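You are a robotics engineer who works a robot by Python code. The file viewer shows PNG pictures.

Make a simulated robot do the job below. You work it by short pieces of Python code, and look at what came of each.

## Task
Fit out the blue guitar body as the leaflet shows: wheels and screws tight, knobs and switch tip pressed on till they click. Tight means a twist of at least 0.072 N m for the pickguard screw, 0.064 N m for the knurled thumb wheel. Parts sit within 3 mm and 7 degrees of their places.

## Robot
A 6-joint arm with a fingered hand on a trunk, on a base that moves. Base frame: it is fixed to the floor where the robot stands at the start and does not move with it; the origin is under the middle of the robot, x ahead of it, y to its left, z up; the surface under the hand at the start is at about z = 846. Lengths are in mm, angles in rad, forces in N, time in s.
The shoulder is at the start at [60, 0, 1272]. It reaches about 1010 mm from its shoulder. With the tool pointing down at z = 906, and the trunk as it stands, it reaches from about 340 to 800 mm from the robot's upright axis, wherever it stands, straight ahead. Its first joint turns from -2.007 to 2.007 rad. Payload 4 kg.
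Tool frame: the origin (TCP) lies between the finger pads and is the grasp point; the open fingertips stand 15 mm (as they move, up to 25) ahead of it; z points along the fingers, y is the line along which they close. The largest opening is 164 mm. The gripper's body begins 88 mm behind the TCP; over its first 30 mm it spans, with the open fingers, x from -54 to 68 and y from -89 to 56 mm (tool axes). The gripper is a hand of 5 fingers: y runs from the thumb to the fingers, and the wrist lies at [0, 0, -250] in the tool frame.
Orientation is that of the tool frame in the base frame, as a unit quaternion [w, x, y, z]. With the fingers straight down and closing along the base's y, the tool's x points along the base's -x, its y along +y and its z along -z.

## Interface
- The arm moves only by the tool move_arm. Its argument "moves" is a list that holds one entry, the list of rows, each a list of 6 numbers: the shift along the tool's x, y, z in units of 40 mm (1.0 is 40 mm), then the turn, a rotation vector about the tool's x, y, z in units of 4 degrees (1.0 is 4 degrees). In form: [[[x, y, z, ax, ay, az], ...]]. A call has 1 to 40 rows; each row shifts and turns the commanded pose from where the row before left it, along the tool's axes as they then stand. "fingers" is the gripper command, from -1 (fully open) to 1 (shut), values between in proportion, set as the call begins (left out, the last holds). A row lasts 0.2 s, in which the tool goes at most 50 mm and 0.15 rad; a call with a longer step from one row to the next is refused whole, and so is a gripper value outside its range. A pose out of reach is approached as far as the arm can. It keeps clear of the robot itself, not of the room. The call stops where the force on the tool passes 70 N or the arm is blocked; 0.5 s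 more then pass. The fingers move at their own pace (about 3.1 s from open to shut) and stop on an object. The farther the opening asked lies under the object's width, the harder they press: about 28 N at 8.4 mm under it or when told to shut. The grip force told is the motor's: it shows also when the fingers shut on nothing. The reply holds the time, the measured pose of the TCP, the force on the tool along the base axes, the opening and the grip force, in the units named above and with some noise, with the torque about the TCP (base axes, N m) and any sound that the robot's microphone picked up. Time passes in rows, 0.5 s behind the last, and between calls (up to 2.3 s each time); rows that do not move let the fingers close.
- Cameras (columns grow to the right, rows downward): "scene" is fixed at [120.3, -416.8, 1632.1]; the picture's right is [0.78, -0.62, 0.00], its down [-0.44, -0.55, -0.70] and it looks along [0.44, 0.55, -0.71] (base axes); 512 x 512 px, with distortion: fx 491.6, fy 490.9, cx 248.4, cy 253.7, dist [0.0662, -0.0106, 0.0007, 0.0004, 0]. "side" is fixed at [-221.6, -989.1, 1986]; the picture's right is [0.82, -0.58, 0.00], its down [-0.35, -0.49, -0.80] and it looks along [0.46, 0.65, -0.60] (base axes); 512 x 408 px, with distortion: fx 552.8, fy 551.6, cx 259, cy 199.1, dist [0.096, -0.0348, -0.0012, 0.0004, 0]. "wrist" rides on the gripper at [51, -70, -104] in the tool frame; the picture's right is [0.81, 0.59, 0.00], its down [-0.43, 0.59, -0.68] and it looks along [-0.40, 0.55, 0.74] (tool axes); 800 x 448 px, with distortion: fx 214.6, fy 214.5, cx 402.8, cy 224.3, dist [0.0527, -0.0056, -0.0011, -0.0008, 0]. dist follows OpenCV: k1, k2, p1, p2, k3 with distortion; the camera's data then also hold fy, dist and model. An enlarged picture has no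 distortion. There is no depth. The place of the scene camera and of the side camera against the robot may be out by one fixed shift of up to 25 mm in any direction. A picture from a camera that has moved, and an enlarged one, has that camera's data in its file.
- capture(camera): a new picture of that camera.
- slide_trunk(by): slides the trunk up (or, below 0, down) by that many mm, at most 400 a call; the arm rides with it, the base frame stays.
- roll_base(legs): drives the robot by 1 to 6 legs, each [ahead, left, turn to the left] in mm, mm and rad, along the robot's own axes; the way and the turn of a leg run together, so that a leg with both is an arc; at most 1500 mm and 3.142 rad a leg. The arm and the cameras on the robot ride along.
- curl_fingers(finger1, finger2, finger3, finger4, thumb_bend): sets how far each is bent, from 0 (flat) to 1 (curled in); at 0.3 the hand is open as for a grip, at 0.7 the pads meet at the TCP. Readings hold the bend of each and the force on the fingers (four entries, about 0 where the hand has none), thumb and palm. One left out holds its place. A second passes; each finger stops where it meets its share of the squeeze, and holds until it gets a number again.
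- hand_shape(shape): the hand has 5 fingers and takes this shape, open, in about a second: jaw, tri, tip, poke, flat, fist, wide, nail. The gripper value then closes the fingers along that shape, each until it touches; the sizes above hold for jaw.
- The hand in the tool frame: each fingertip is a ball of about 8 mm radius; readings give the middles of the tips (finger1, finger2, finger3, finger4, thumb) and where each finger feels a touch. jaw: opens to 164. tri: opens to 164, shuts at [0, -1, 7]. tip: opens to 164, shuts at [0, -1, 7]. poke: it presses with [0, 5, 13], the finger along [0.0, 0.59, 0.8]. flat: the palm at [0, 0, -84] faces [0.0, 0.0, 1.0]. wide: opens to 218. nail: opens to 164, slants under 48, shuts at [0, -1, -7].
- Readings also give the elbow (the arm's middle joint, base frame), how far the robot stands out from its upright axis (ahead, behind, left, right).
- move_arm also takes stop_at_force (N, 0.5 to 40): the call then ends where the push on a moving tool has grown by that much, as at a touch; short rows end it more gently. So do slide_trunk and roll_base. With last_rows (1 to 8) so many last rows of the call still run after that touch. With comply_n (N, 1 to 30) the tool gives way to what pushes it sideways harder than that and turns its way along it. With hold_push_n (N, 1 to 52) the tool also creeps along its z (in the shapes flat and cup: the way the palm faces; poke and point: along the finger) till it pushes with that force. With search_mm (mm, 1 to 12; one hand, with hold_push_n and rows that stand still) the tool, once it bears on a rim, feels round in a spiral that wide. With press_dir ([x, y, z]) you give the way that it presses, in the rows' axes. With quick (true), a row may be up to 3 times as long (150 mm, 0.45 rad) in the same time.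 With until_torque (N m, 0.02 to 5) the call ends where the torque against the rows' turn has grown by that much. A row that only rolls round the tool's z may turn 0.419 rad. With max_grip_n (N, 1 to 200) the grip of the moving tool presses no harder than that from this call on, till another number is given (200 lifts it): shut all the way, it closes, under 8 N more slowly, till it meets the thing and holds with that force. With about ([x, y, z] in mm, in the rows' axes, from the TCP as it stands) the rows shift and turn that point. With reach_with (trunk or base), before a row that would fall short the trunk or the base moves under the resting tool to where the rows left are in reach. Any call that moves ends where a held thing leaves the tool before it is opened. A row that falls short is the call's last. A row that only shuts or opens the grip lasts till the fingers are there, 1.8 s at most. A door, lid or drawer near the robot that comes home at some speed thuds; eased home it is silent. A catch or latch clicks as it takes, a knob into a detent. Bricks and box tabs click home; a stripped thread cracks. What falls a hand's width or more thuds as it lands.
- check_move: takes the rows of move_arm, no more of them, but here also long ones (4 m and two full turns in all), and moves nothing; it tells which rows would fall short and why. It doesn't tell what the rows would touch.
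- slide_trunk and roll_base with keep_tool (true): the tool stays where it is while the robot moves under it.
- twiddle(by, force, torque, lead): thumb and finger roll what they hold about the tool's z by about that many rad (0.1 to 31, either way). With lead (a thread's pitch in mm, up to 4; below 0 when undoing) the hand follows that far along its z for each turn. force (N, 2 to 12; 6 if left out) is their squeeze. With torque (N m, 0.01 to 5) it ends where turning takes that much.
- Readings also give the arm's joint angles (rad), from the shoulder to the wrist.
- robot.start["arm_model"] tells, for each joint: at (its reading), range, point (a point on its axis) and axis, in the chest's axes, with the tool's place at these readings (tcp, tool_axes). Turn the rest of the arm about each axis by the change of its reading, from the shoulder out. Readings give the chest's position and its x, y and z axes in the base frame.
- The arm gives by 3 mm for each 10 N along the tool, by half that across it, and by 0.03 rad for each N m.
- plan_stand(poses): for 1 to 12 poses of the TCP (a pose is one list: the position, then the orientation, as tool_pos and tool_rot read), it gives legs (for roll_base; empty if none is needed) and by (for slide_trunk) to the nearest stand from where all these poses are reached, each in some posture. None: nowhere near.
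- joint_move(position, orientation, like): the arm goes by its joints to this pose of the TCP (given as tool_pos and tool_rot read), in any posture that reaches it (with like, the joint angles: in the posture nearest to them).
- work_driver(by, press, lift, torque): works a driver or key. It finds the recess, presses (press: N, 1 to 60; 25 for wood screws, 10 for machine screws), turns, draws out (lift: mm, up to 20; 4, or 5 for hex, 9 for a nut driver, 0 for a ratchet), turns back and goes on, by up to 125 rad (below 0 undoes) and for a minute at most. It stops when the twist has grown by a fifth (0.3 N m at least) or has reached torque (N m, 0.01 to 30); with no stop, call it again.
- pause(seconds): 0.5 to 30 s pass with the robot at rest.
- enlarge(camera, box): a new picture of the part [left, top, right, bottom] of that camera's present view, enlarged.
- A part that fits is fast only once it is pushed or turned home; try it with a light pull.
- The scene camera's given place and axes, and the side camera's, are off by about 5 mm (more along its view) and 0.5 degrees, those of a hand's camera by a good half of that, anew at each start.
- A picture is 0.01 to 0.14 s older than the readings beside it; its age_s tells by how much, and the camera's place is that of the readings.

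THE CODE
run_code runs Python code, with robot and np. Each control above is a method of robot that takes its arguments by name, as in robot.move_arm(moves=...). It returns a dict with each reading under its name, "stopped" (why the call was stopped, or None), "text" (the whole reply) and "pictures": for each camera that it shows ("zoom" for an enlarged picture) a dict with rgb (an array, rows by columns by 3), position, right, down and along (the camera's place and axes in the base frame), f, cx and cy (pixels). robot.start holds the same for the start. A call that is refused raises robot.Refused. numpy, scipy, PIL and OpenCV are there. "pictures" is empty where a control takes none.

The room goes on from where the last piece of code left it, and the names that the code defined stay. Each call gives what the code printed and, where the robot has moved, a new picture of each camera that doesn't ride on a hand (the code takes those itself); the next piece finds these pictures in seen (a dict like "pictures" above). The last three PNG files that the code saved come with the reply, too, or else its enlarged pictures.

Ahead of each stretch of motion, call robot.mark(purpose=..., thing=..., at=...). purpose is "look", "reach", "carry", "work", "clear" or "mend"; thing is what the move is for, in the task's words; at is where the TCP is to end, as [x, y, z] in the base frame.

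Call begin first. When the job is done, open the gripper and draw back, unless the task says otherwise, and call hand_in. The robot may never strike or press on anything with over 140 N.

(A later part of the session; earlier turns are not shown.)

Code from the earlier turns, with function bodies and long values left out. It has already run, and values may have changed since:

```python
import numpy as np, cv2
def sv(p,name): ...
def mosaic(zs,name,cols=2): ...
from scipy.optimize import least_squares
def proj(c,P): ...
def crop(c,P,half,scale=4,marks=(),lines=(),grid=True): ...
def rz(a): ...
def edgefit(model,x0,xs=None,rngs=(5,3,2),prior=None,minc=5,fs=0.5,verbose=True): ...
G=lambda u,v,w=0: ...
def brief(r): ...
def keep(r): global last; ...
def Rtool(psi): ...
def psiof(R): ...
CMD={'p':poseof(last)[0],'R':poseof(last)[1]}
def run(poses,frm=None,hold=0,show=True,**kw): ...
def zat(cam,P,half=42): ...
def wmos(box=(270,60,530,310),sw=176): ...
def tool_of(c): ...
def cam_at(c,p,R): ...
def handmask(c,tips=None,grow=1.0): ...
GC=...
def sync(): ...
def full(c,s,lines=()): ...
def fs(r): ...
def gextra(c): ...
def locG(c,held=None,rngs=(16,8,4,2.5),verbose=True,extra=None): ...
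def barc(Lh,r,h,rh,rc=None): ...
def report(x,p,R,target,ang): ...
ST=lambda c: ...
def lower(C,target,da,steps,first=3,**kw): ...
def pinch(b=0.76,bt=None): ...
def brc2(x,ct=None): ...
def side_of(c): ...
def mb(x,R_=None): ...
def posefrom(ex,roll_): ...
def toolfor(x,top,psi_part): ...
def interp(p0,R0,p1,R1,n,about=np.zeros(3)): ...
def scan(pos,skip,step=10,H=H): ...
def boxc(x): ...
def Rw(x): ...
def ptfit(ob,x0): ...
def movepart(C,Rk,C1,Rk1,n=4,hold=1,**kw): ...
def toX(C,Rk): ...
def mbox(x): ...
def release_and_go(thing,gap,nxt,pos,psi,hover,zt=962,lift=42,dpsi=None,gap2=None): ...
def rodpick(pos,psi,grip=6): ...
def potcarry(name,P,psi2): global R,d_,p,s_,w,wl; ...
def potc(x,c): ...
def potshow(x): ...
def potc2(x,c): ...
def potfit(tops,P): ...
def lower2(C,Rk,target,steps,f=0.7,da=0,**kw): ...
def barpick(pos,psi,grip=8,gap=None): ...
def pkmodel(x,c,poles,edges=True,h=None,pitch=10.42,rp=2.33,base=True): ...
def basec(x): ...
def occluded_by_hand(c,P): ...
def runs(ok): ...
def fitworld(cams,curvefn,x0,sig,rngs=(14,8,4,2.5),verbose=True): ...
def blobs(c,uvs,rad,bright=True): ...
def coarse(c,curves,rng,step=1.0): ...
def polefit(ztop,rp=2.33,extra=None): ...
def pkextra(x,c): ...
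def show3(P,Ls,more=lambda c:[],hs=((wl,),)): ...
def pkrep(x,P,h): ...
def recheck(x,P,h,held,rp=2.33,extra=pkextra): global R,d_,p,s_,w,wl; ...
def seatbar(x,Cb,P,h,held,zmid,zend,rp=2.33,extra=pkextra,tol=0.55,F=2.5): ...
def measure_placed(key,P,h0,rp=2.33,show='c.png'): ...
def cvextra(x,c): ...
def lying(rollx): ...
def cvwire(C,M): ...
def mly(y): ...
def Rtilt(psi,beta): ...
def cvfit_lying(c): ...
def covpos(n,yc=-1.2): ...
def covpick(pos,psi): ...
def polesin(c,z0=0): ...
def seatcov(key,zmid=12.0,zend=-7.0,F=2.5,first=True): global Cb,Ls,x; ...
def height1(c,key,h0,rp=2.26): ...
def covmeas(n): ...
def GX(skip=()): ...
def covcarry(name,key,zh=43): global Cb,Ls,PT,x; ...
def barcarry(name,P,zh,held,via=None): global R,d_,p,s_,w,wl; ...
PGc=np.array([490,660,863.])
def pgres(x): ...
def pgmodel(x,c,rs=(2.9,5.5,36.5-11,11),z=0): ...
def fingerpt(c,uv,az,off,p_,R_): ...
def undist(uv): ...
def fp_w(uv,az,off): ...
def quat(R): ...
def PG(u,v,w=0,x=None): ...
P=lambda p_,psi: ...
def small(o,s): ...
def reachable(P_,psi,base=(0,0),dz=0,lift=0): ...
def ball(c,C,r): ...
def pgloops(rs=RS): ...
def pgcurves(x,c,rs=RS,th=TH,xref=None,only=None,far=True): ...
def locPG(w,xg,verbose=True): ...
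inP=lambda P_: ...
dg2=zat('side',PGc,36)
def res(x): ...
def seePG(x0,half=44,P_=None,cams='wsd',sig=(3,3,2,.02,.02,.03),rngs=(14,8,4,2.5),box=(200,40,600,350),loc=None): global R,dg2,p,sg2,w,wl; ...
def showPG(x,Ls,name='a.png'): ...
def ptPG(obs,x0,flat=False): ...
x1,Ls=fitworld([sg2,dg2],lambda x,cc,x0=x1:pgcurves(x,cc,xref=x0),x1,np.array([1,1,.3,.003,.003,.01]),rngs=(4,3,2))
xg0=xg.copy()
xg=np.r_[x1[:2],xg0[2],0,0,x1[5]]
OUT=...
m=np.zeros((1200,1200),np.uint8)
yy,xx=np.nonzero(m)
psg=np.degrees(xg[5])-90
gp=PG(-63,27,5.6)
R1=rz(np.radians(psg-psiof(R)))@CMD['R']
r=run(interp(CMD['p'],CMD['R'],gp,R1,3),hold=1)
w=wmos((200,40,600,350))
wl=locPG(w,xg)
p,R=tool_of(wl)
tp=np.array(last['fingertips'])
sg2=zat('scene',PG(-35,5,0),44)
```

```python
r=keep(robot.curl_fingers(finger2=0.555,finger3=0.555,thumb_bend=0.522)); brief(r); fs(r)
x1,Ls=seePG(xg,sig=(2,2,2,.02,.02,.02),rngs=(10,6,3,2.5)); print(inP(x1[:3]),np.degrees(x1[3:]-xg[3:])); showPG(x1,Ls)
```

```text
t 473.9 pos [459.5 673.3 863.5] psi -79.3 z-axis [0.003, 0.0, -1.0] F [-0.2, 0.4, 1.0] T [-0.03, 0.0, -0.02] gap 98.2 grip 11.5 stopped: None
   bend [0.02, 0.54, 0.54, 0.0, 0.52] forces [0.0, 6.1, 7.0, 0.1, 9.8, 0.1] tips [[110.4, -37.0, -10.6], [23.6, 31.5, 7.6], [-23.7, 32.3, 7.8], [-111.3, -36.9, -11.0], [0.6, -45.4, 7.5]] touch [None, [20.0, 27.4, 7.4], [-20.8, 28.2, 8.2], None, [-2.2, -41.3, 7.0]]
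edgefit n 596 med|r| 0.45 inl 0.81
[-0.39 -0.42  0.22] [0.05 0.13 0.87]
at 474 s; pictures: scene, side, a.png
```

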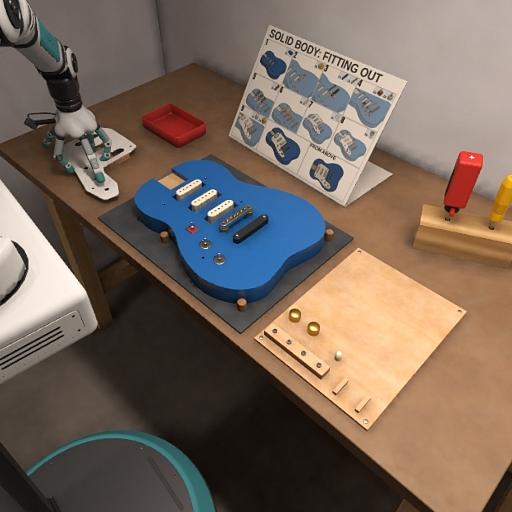

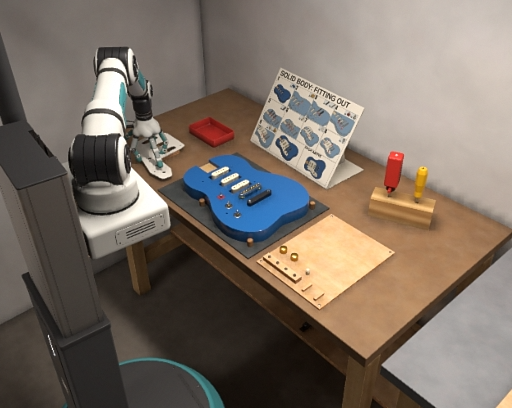

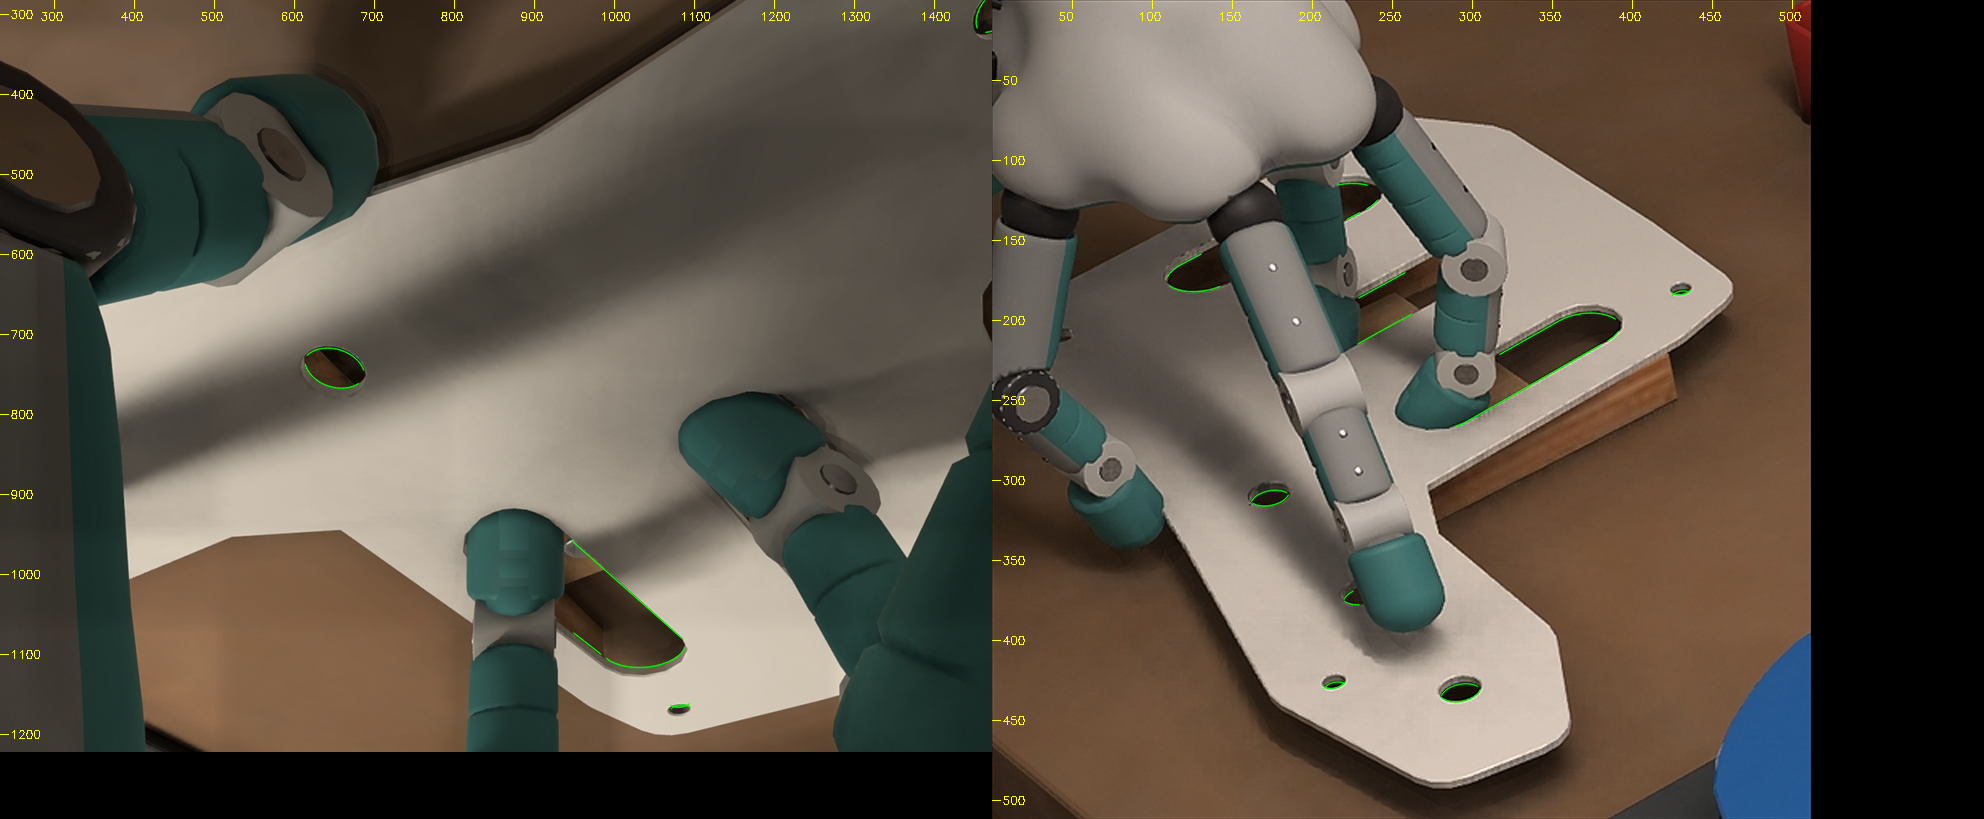

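```python
def inhand(x): return R.T@(x[:3]-p),R.T@Rw(x)
def fromhand(H,p_,R_): return toX(p_+R_@H[0],R_@H[1])
def heldfit(w,H,rngs=(10,6,3,2.5)):
    ct=cam_at(w,np.array([0,0,0.]),Rtool(-90)); x0=fromhand(H,np.zeros(3),Rtool(-90))
    V=handmask(w,grow=1.0); hh,ww=V.shape; K=[]
    for j,L in enumerate(pgcurves(x0,ct,xref=x0)):
        uv=np.round(proj(ct,L)).astype(int); ok=(uv[:,0]>8)&(uv[:,1]>8)&(uv[:,0]<ww-8)&(uv[:,1]<hh-8); ok[ok]=~V[uv[ok,1],uv[ok,0]]; K+=[(j,r_) for r_ in runs(ok)]
    def mod(x): Ls=pgcurves(x,ct,xref=x0); return [(ct,Ls[j][r_]) for j,r_ in K]
    x=edgefit(mod,x0,xs=[1,1,1,.02,.02,.02],rngs=rngs,fs=1.0,prior=lambda x:(x-x0)/np.array([1.5,1.5,1.5,.02,.02,.02]))
    print('in hand',x[:3],np.degrees(x[3:])); return x
H0=inhand(x1); xa=heldfit(w,H0)
robot.mark(purpose='carry',thing='pickguard',at=list(G(-63,27,28)))
q=CMD['p'].copy(); r=run([(q+[0,0,d],CMD['R']) for d in(2,6,12,18)],hold=2); fs(r); print(r.get('mean force'))
w=wmos((200,40,600,350)); xb=heldfit(w,H0); sv(small(w,0.6),'a.png')
```

```text
edgefit n 121 med|r| 1.04 inl 0.48
in hand [ 62.92 -27.48  -5.11] [-0.27  0.44  0.8 ]
t 475.6 pos [459.8 673.9 882.1] psi -79.3 z-axis [0.004, 0.002, -1.0] F [1.2, -0.5, 0.5] T [-0.05, 0.03, 0.05] gap 97.6 grip 0.1 stopped: None
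   bend [0.02, 0.57, 0.54, 0.0, 0.53] forces [0.1, 0.1, 0.0, 0.0, 0.1, 0.0] tips [[110.4, -37.0, -10.6], [18.6, 27.4, 5.9], [-22.5, 32.3, 7.0], [-111.3, -36.9, -11.0], [0.3, -41.2, 5.7]] touch None
[-0.14, -0.09, -0.62]
edgefit n 13 med|r| 0.75 inl 0.62
in hand [ 62.48 -28.11  -4.55] [0.62 0.17 0.67]
at 476 s; pictures: scene, side, a.png
```

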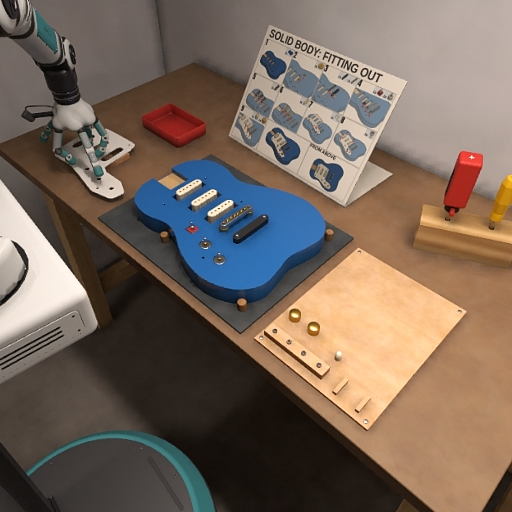

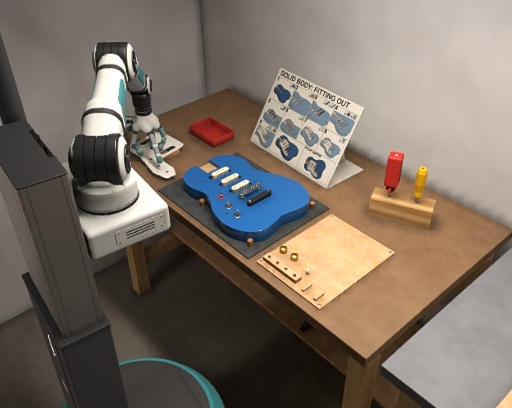

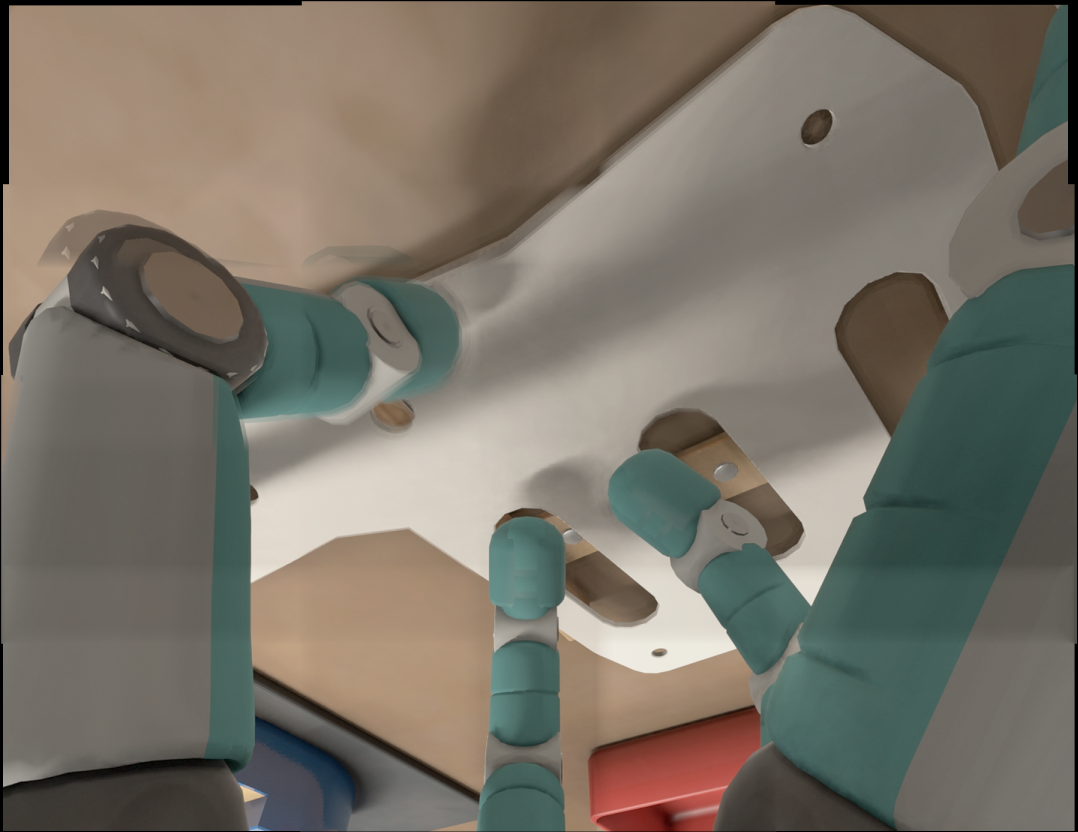

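```python
cs=zat('scene',PGc,44); cd=zat('side',PGc,36)
pA=np.array([460.58,673.9,865.67]); RA=Rtool(-83.06)
for nm,az,us,ud in(('f3 distal',126,(534,433),(1447-921,352)),('f3 middle',126,(544,318),(1467-921,254)),('f2 distal',54,(426,326),(1355-921,264)),('th distal',270,(181,503),(1152-921,395)),('th middle',270,(72,448),(1076-921,342))):
    print(nm,fingerpt(cs,np.array(us)/1.8,np.radians(az),9,pA,RA),fingerpt(cd,np.array(ud)/1.8,np.radians(az),9,pA,RA))
print('bend .52 free: f3',fingerpt(sg2,np.array([1475-992,367])/1.6,np.radians(126),9,np.array([461.75,669.98,868.03]),Rtool(-79.2)))
r=keep(robot.pause(seconds=0.5)) if False else last
mosaic([crop(cs,[256,256],(256,256),1.8),crop(cd,[256,205],(256,205),1.8)],'a.png'); print(last['text'])
```

```text
f3 distal [ 54.2 -10.3] [54.  -9.9]
f3 middle [ 63.2 -42.4] [ 63.  -42.2]
f2 distal [53.6 -7.5] [54.4 -6.6]
th distal [ 40.7 -15.1] [ 41.3 -15.4]
th middle [ 62.2 -41.7] [ 62.3 -42. ]
bend .52 free: f3 [ 59.  -12.1]
t: 475.6
tool_pos: [459.8, 673.9, 882.1]
tool_rot: [0.001, 0.638, 0.77, 0.002]
wrist_force: [1.2, -0.5, 0.5]
mean force: [-0.14, -0.09, -0.62]
wrist_torque: [-0.05, 0.03, 0.05]
finger_gap: 97.6
finger_force: 0.1
shape: fingers
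bend: [0.02, 0.57, 0.54, 0.0, 0.53]
finger forces: [0.1, 0.1, 0.0, 0.0, 0.1, 0.0]
fingertips: [[110.4, -37.0, -10.6], [18.6, 27.4, 5.9], [-22.5, 32.3, 7.0], [-111.3, -36.9, -11.0], [0.3, -41.2, 5.7]]
joint angles: [-1.018, 1.206, 0.0, 1.051, -0.002, 0.88, 0.831]
elbow: [281.2, 380.3, 1362.5]
joints allow a turn about the tool's z of: [2.094, -3.84]
trunk travel left (down, up): [-800.0, 190.0]
robot x, y, heading: [39.5, 90.5, 0.002]
stands out: [493.0, 343.0, 699.0, 308.0]
chest position: [39.7, 94.2, 1271.8]
chest axes: [[1.0, 0.0, -0.0011], [0.0, 1.0, -0.0032], [0.0011, 0.0032, 1.0]]
at 476 s; pictures: a.png
```

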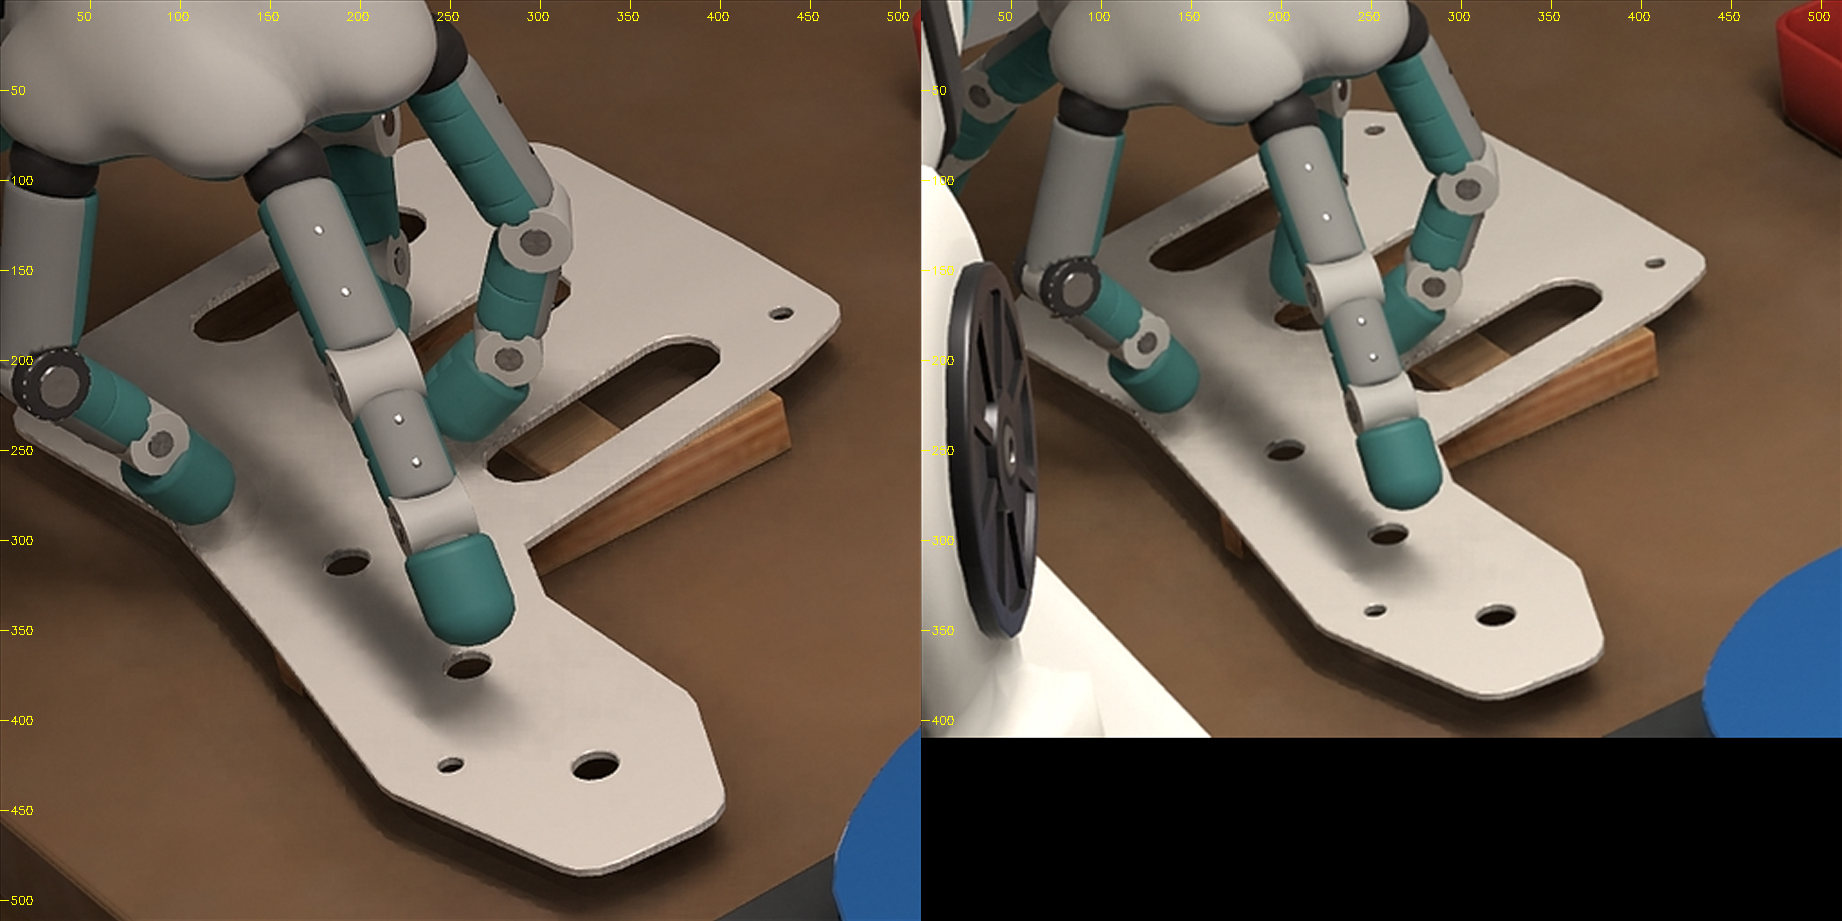

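```python
sg2,dg2=cs,cd
obs=[(cs,'Hbr',np.array([780,313])/1.8),(cs,'Hpot',np.array([450,765])/1.8),(cs,'P2',np.array([595,766])/1.8),(cs,'P1',np.array([467,665])/1.8),(cs,'sw',np.array([347,561])/1.8),
 (cd,'Hnf',np.array([1374-921,130])/1.8),(cd,'Hbr',np.array([1655-921,263])/1.8),(cd,'Hpot',np.array([1375-921,610])/1.8),(cd,'P2',np.array([1495-921,614])/1.8),(cd,'sw',np.array([1285-921,450])/1.8)]
x1=ptPG(obs,xg,True); x1,Ls=fitworld([cs,cd],lambda x,cc,x0=x1:pgcurves(x,cc,xref=x0),x1,np.array([1,1,.3,.003,.003,.01]),rngs=(4,3,2))
inR=lambda P_:Rw(xg0).T@(P_-xg0[:3]); print(inR(x1[:3]),np.degrees(x1[3:]-xg0[3:]))
xg=np.r_[x1[:2],xg0[2],0,0,x1[5]]
w=wmos((200,40,600,350)); wl=locPG(w,xg); p,R=tool_of(wl); showPG(xg,Ls)
for q in((-20.5,1),(-20.5,53),(-26,1),(-26,53),(-115,27),(-35.2,22)): print(q,inR(PG(*q)))
```

```text
pt res 0.7466730372605639
edgefit n 438 med|r| 0.38 inl 0.91
[3.64 1.16 0.8 ] [ 0.02 -0.04  9.34]
edgefit n 159 med|r| 0.80 inl 0.65
located [461.87 669.36 886.57] psi -79.24 [0.0035, 0.0008] minus reading [ 2.07 -4.54  4.47] in plate [-60.69  31.    23.38]
(-20.5, 1) [-16.75  -1.18   0.  ]
(-20.5, 53) [-25.19  50.13   0.  ]
(-26, 1) [-22.17  -2.08   0.  ]
(-26, 53) [-30.62  49.23   0.  ]
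(-115, 27) [-114.21    9.13    0.  ]
(-35.2, 22) [-34.66  17.15   0.  ]
at 476 s; pictures: a.png
```

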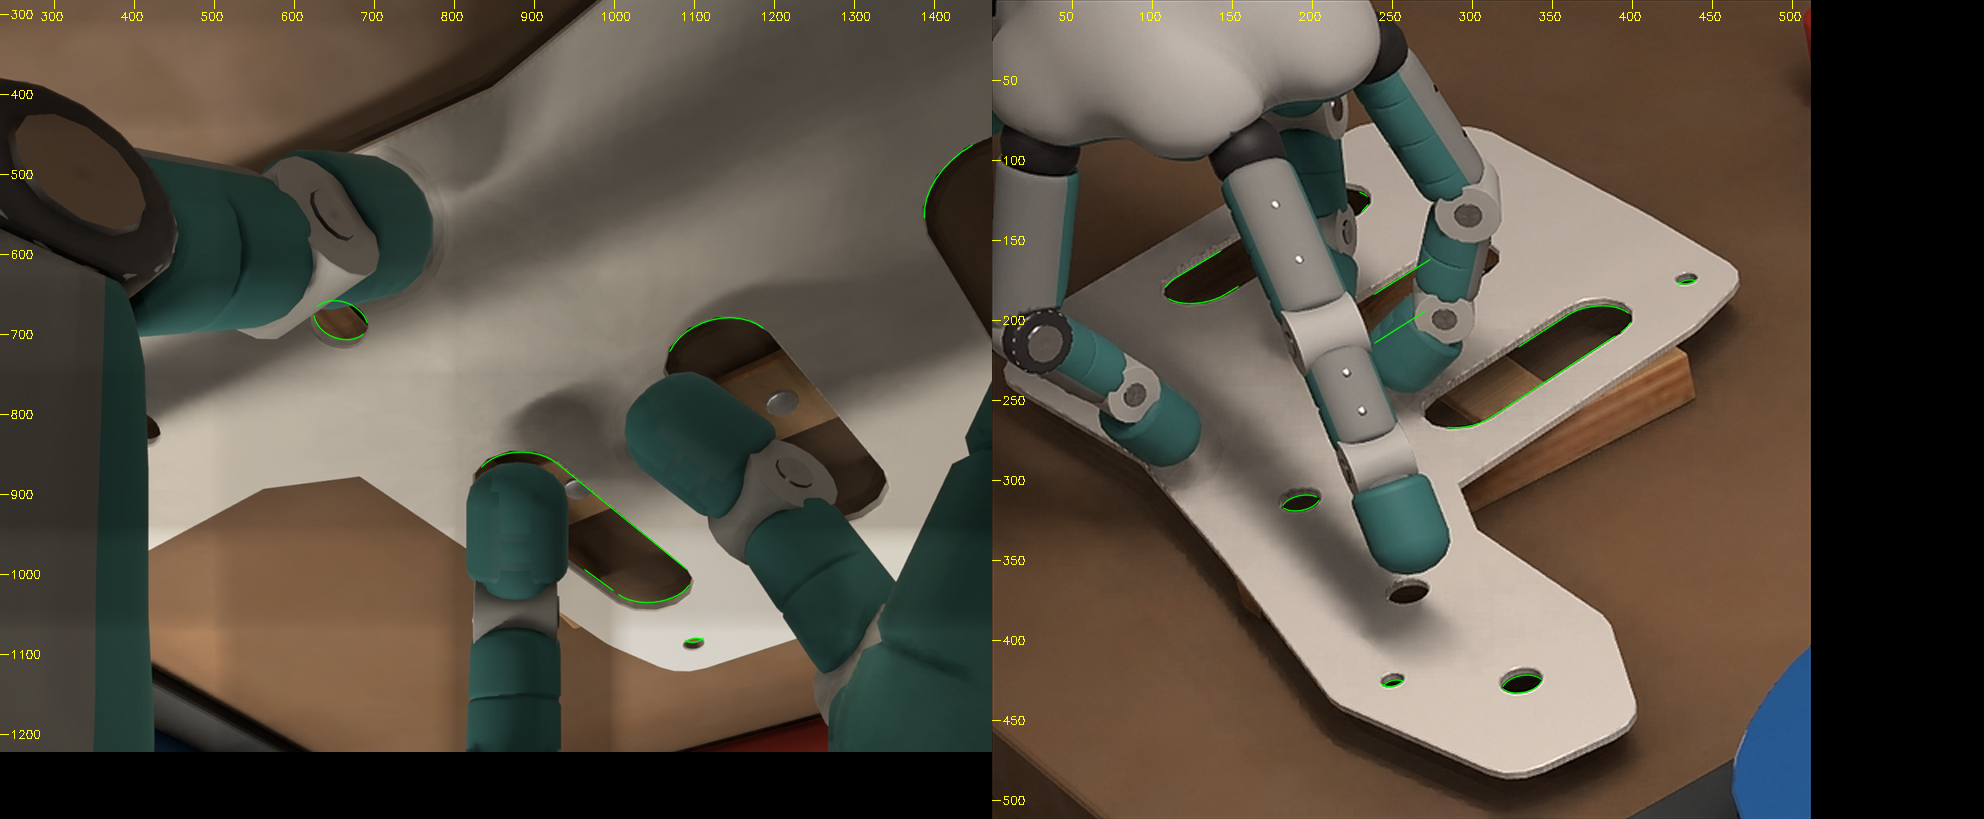

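```python
psg=np.degrees(xg[5])-90; gp=PG(-60.5,27,-0.4); robot.mark(purpose='mend',thing='pickguard',at=list(gp))
r=keep(robot.curl_fingers(finger2=0.527,finger3=0.527,thumb_bend=0.462)); fs(r)
CMD['p']=p.copy(); R1=rz(np.radians(psg-psiof(R)))@CMD['R']
r=run(interp(CMD['p'],CMD['R'],PG(-60.5,27,18),R1,3),hold=1); 
w=wmos((200,40,600,350)); wl=locPG(w,xg); p,R=tool_of(wl); tp=np.array(last['fingertips']); print([inP(p+R@tp[i]) for i in(1,2,4)])
CMD['p']=p.copy(); R1=rz(np.radians(psg-psiof(R)))@CMD['R']
r=run([(PG(-60.5,27,h),R1) for h in(15.5,12,8.5,5.5,3,1,-0.4)],stop_at_force=2.0); fs(r)
w=wmos((200,40,600,350)); wl=locPG(w,xg); p,R=tool_of(wl); tp=np.array(last['fingertips']); print([inP(p+R@tp[i]) for i in(1,2,4)])
sg2=zat('scene',PG(-35,5,0),44); showPG(xg,[(sg2,l) for l in pgcurves(xg,sg2)])
```

```text
bend [0.02, 0.52, 0.52, 0.0, 0.46] forces [0.0, 0.0, 0.1, 0.0, 0.0, 0.1] tips [[110.4, -37.0, -10.6], [25.9, 36.7, 6.4], [-26.6, 36.9, 6.6], [-111.3, -36.9, -11.0], [0.8, -56.6, 6.5]] touch None
t 478.1 pos [460.1 669.4 877.4] psi -73.6 z-axis [-0.002, -0.003, -1.0] F [0.6, 0.3, 0.7] T [0.02, -0.02, -0.01] gap 99.2 grip 0.0 stopped: None
edgefit n 151 med|r| 0.76 inl 0.63
located [462.99 666.16 881.19] psi -73.54 [-0.0002, -0.0043] minus reading [ 2.89 -3.24  3.79] in plate [-60.51  27.62  18.  ]
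[array([-23.89,  53.59,  11.45]), array([-23.56,   1.09,  11.46]), array([-117.12,   28.25,   11.58])]
t 480.0 pos [461.5 668.7 859.2] psi -73.6 z-axis [0.0, -0.003, -1.0] F [-0.9, 0.5, 0.8] T [0.02, -0.04, 0.02] gap 99.2 grip 1.3 stopped: None
   bend [0.02, 0.52, 0.52, 0.0, 0.46] forces [0.0, 0.8, 1.2, 0.0, 0.0, 0.0] tips [[110.4, -37.0, -10.6], [25.9, 36.7, 6.4], [-26.5, 36.9, 6.5], [-111.3, -36.9, -11.0], [0.8, -56.6, 6.5]] touch [None, [38.3, 42.4, -0.8], [-38.5, 43.7, 0.7], None, None]
edgefit n 102 med|r| 0.72 inl 0.61
located [462.73 665.71 863.07] psi -73.40 [0.001, -0.0033] minus reading [ 1.23 -2.99  3.87] in plate [-60.89  27.25  -0.12]
[array([-24.32,  53.31,  -6.61]), array([-23.86,   0.91,  -6.53]), array([-117.5 ,   27.75,   -6.62])]
at 480 s; pictures: scene, side, a.png
```

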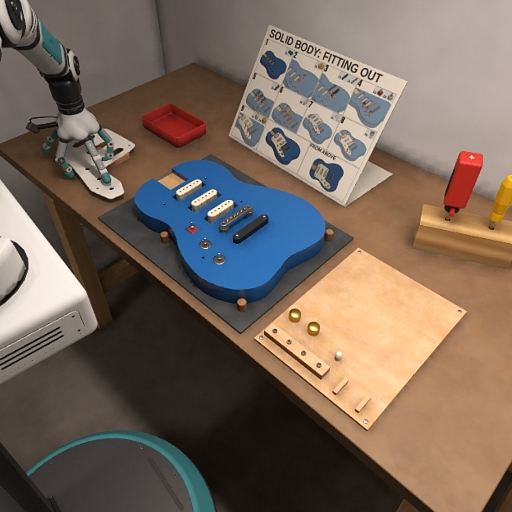

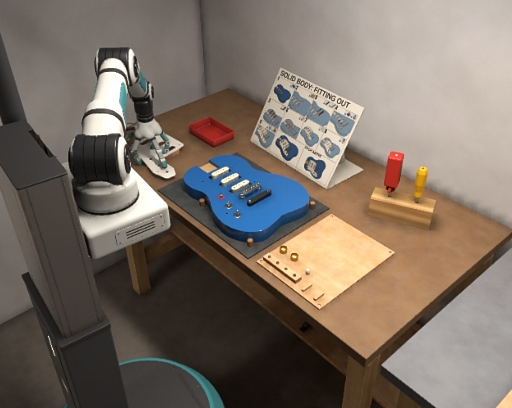

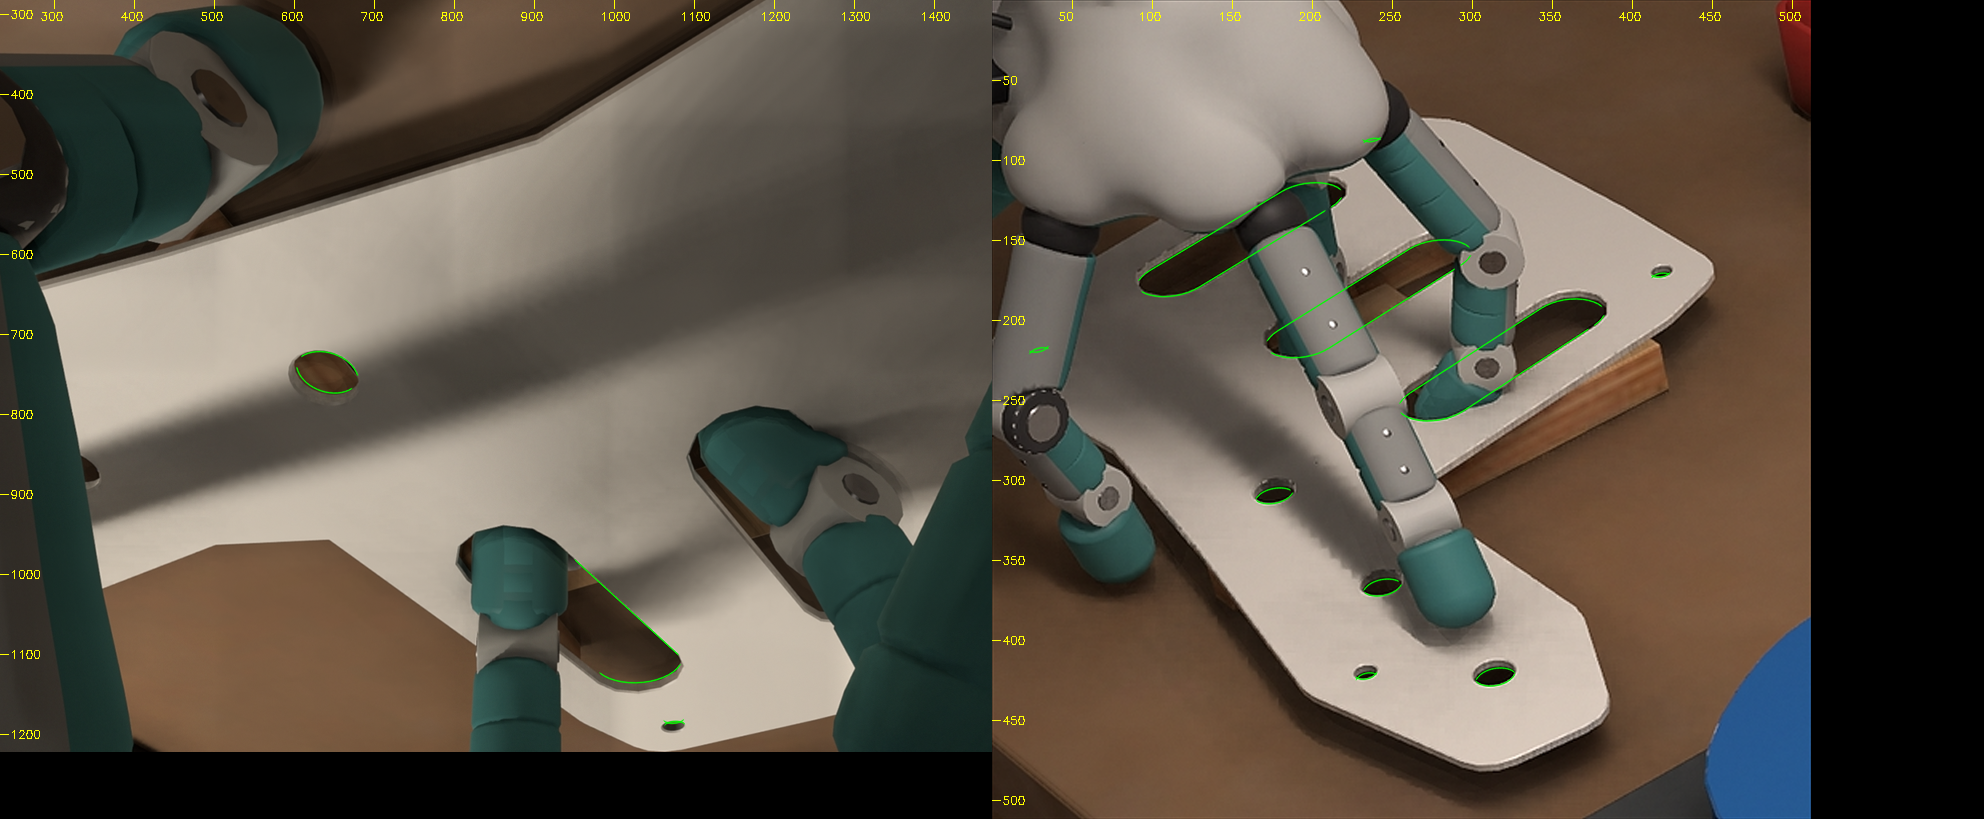

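```python
r=keep(robot.curl_fingers(finger2=0.57,finger3=0.57,thumb_bend=0.497)); brief(r); fs(r)
x1,Ls=seePG(np.r_[PG(-1.5,0,1),xg[3:]],sig=(3,3,2,.04,.04,.03),rngs=(16,10,6,3,2.5)); print(inP(x1[:3]),np.degrees(x1[3:5]@rz(xg[5])[:2,:2]),np.degrees(x1[5]-xg[5])); showPG(x1,Ls)
```

```text
t 481.3 pos [461.  669.5 857.9] psi -73.6 z-axis [-0.002, -0.003, -1.0] F [0.4, -1.0, 0.8] T [0.0, 0.04, -0.02] gap 98.8 grip 1.5 stopped: None
   bend [0.02, 0.57, 0.57, 0.0, 0.49] forces [0.0, 1.2, 1.5, 0.0, 1.5, 0.0] tips [[110.4, -37.0, -10.6], [21.2, 27.7, 7.1], [-22.3, 26.8, 7.4], [-111.3, -36.9, -11.0], [-0.1, -51.9, 7.4]] touch [None, [17.3, 26.4, 2.4], [-19.0, 24.6, 2.5], None, [-1.8, -47.0, 1.9]]
edgefit n 619 med|r| 0.49 inl 0.78
[-2.89 -0.55  0.61] [ 0.45 -0.17] 0.4015659305964134
at 481 s; pictures: scene, side, a.png
```

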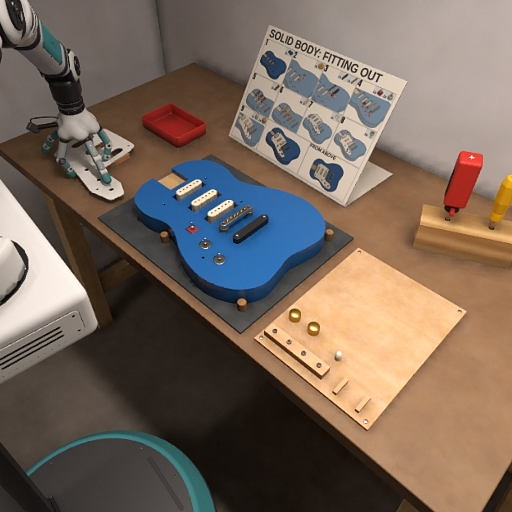

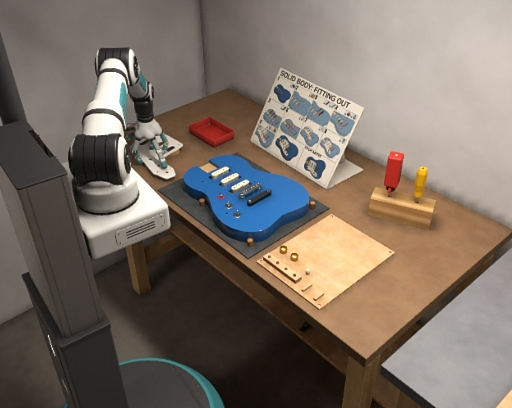

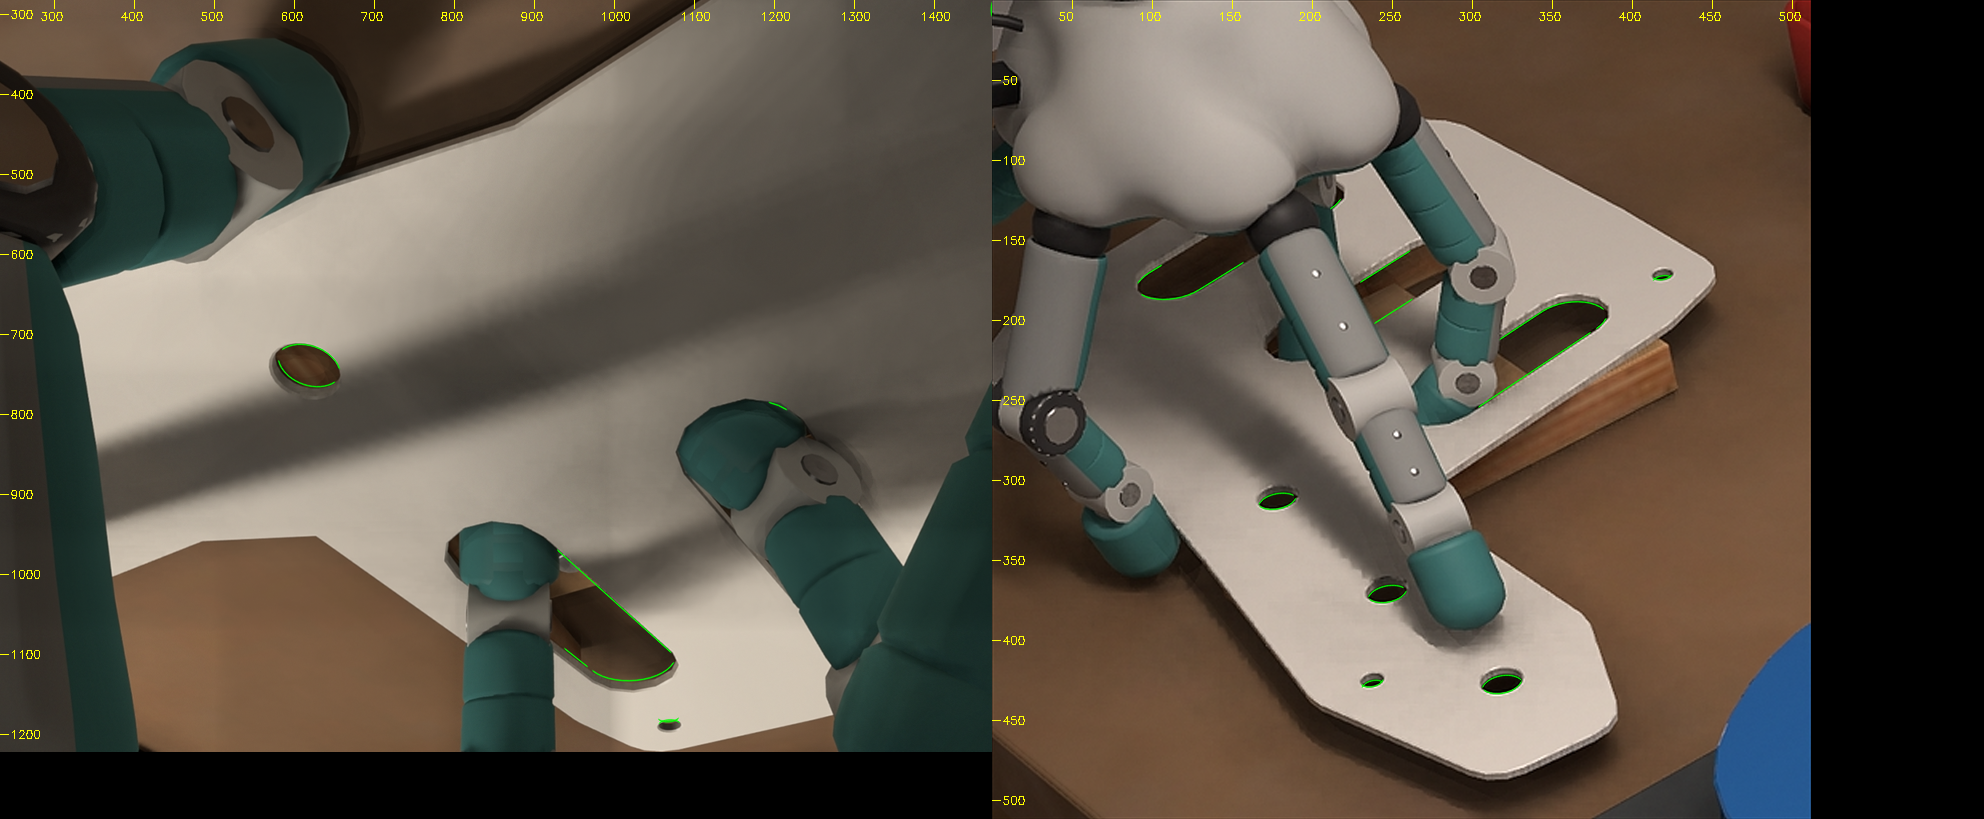

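```python
H0=inhand(x1); xa=heldfit(w,H0)
robot.mark(purpose='carry',thing='pickguard',at=list(G(-58,27,28)))
q=CMD['p'].copy(); r=run([(q+[0,0,d],CMD['R']) for d in(2,6,11,15)],hold=3); fs(r); print(r.get('mean force'))
w=wmos((200,40,600,350)); xb=heldfit(w,H0,rngs=(16,10,6,3)); 
ct=cam_at(w,np.zeros(3),Rtool(-90)); sv(crop(ct,[0,0,0.],(700,520),0.9,lines=pgcurves(xb,ct)),'a.png')
```

```text
edgefit n 120 med|r| 1.00 inl 0.50
in hand [ 57.6  -27.6    1.27] [0.29 0.03 0.13]
t 482.8 pos [461.2 669.4 875.2] psi -73.6 z-axis [-0.002, -0.003, -1.0] F [-0.2, -0.7, -0.6] T [0.01, 0.06, 0.03] gap 98.5 grip 2.6 stopped: None
   bend [0.02, 0.57, 0.57, 0.0, 0.5] forces [0.0, 0.9, 1.4, 0.0, 1.9, 0.1] tips [[110.4, -37.0, -10.6], [21.1, 27.4, 6.6], [-20.9, 25.8, 7.3], [-111.3, -36.9, -11.0], [-0.4, -50.2, 7.4]] touch [None, [19.6, 26.8, -0.9], [-20.3, 25.5, -1.3], None, [-1.4, -44.9, 1.7]]
[-0.22, 0.19, -1.03]
edgefit n 82 med|r| 0.48 inl 0.73
in hand [ 59.29 -31.93  -1.88] [-0.64  2.37 -2.57]
at 483 s; pictures: scene, side, a.png
```

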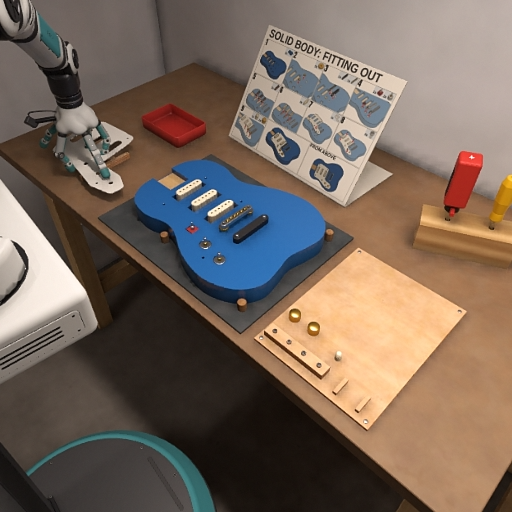

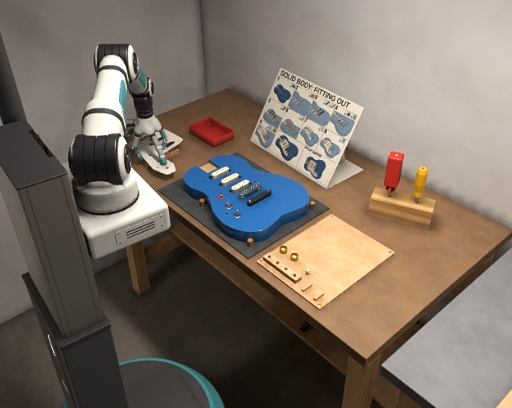

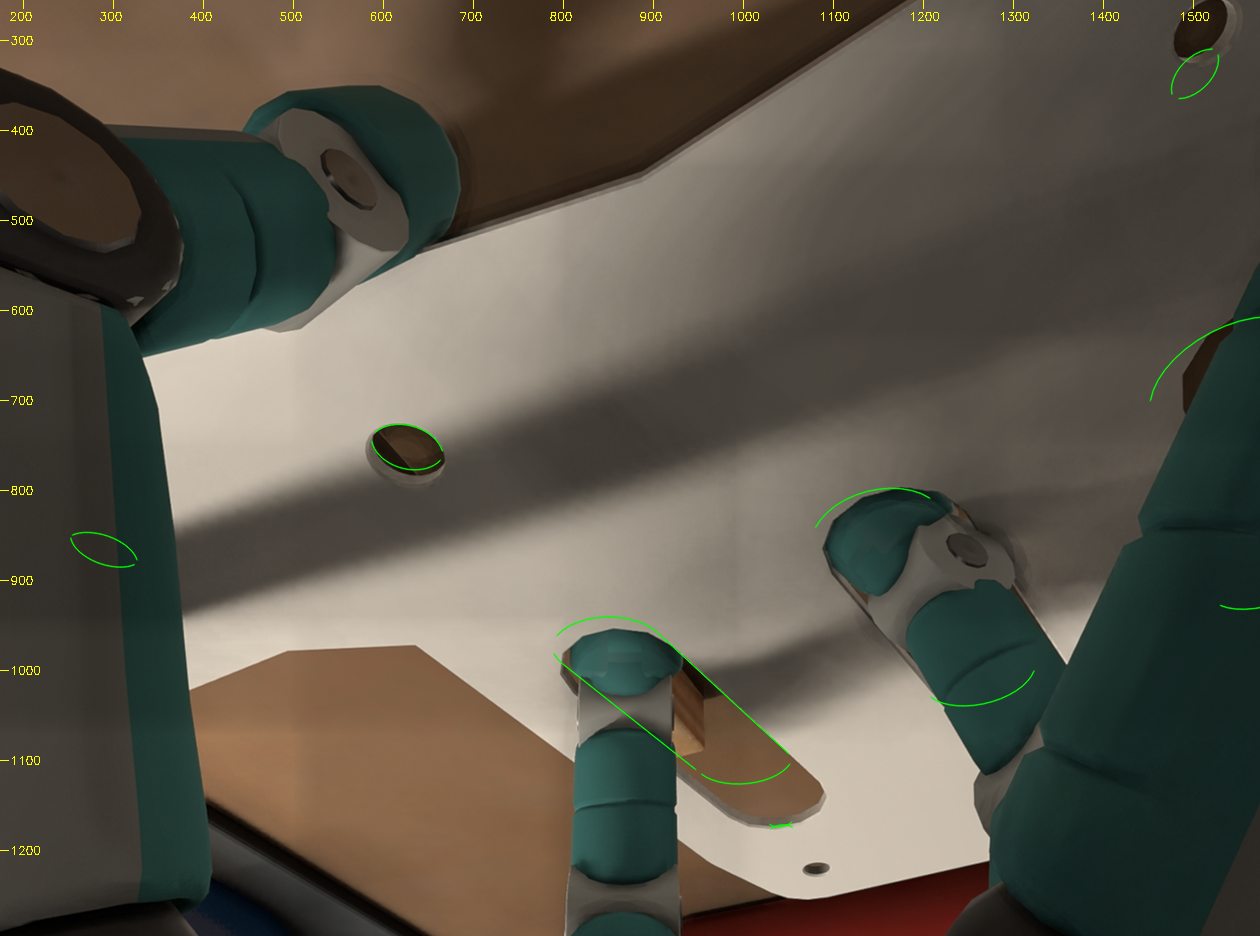

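```python
p=p+[0,0,15.5]; wl=cam_at(w,p,R)
def hpt(c,n,x): return proj(c,PG(*GC[n],0,x))
x2=ptPG([(wl,'sw',(626,760)),(wl,'Hbr',(1081,1221)),(wl,'Hnn',(1511,288))],fromhand(H0,p,R)); print(inP(x2[:3]),np.degrees(x2[3:5]@rz(xg[5])[:2,:2]),np.degrees(x2[5]-xg[5]))
sg2=zat('scene',PG(-35,5,0,x2),44); dg2=zat('side',PG(-35,5,0,x2),36)
x3,Ls=fitworld([wl,sg2,dg2],lambda x,cc,x0=x2:pgcurves(x,cc,xref=x0),x2,np.array([2,2,2,.02,.02,.02]),rngs=(8,5,3,2.5)); print(inP(x3[:3]),np.degrees(x3[3:5]@rz(xg[5])[:2,:2]),np.degrees(x3[5]-xg[5])); showPG(x3,Ls)
H1=inhand(x3)
for q in((-36,0),(-36,54),(-103,27),(-104,-104),(-97,-78),(70,0),(60,130),(-85,120)): print(q,inP(PG(*q,0,x3)),'tool',R.T@(PG(*q,0,x3)-p))
```

```text
pt res 4.547473508864641e-13
[-1.2   0.41 20.59] [-0.95 -2.18] 0.6734981066194972
edgefit n 606 med|r| 0.55 inl 0.76
[-0.54  0.15 20.18] [-0.49 -2.18] 0.8177990531855367
(-36, 0) [-36.51  -0.37  18.82] tool [-27.76  24.25  -3.34]
(-36, 54) [-37.27  53.62  18.32] tool [26.24 23.75 -3.03]
(-103, 27) [-103.84   25.66   16.03] tool [ -1.39 -42.95  -0.65]
(-104, -104) [-102.99 -105.34   17.19] tool [-132.39  -42.75   -1.35]
(-97, -78) [-96.36 -79.24  17.22] tool [-106.33  -35.99   -1.47]
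(70, 0) [69.4   1.16 22.83] tool [-26.77 130.17  -7.35]
(60, 130) [ 57.58 130.99  21.26] tool [103.13 118.98  -6.24]
(-85, 120) [-87.16 118.9   15.87] tool [ 91.77 -25.82  -0.8 ]
at 483 s; pictures: a.png
```

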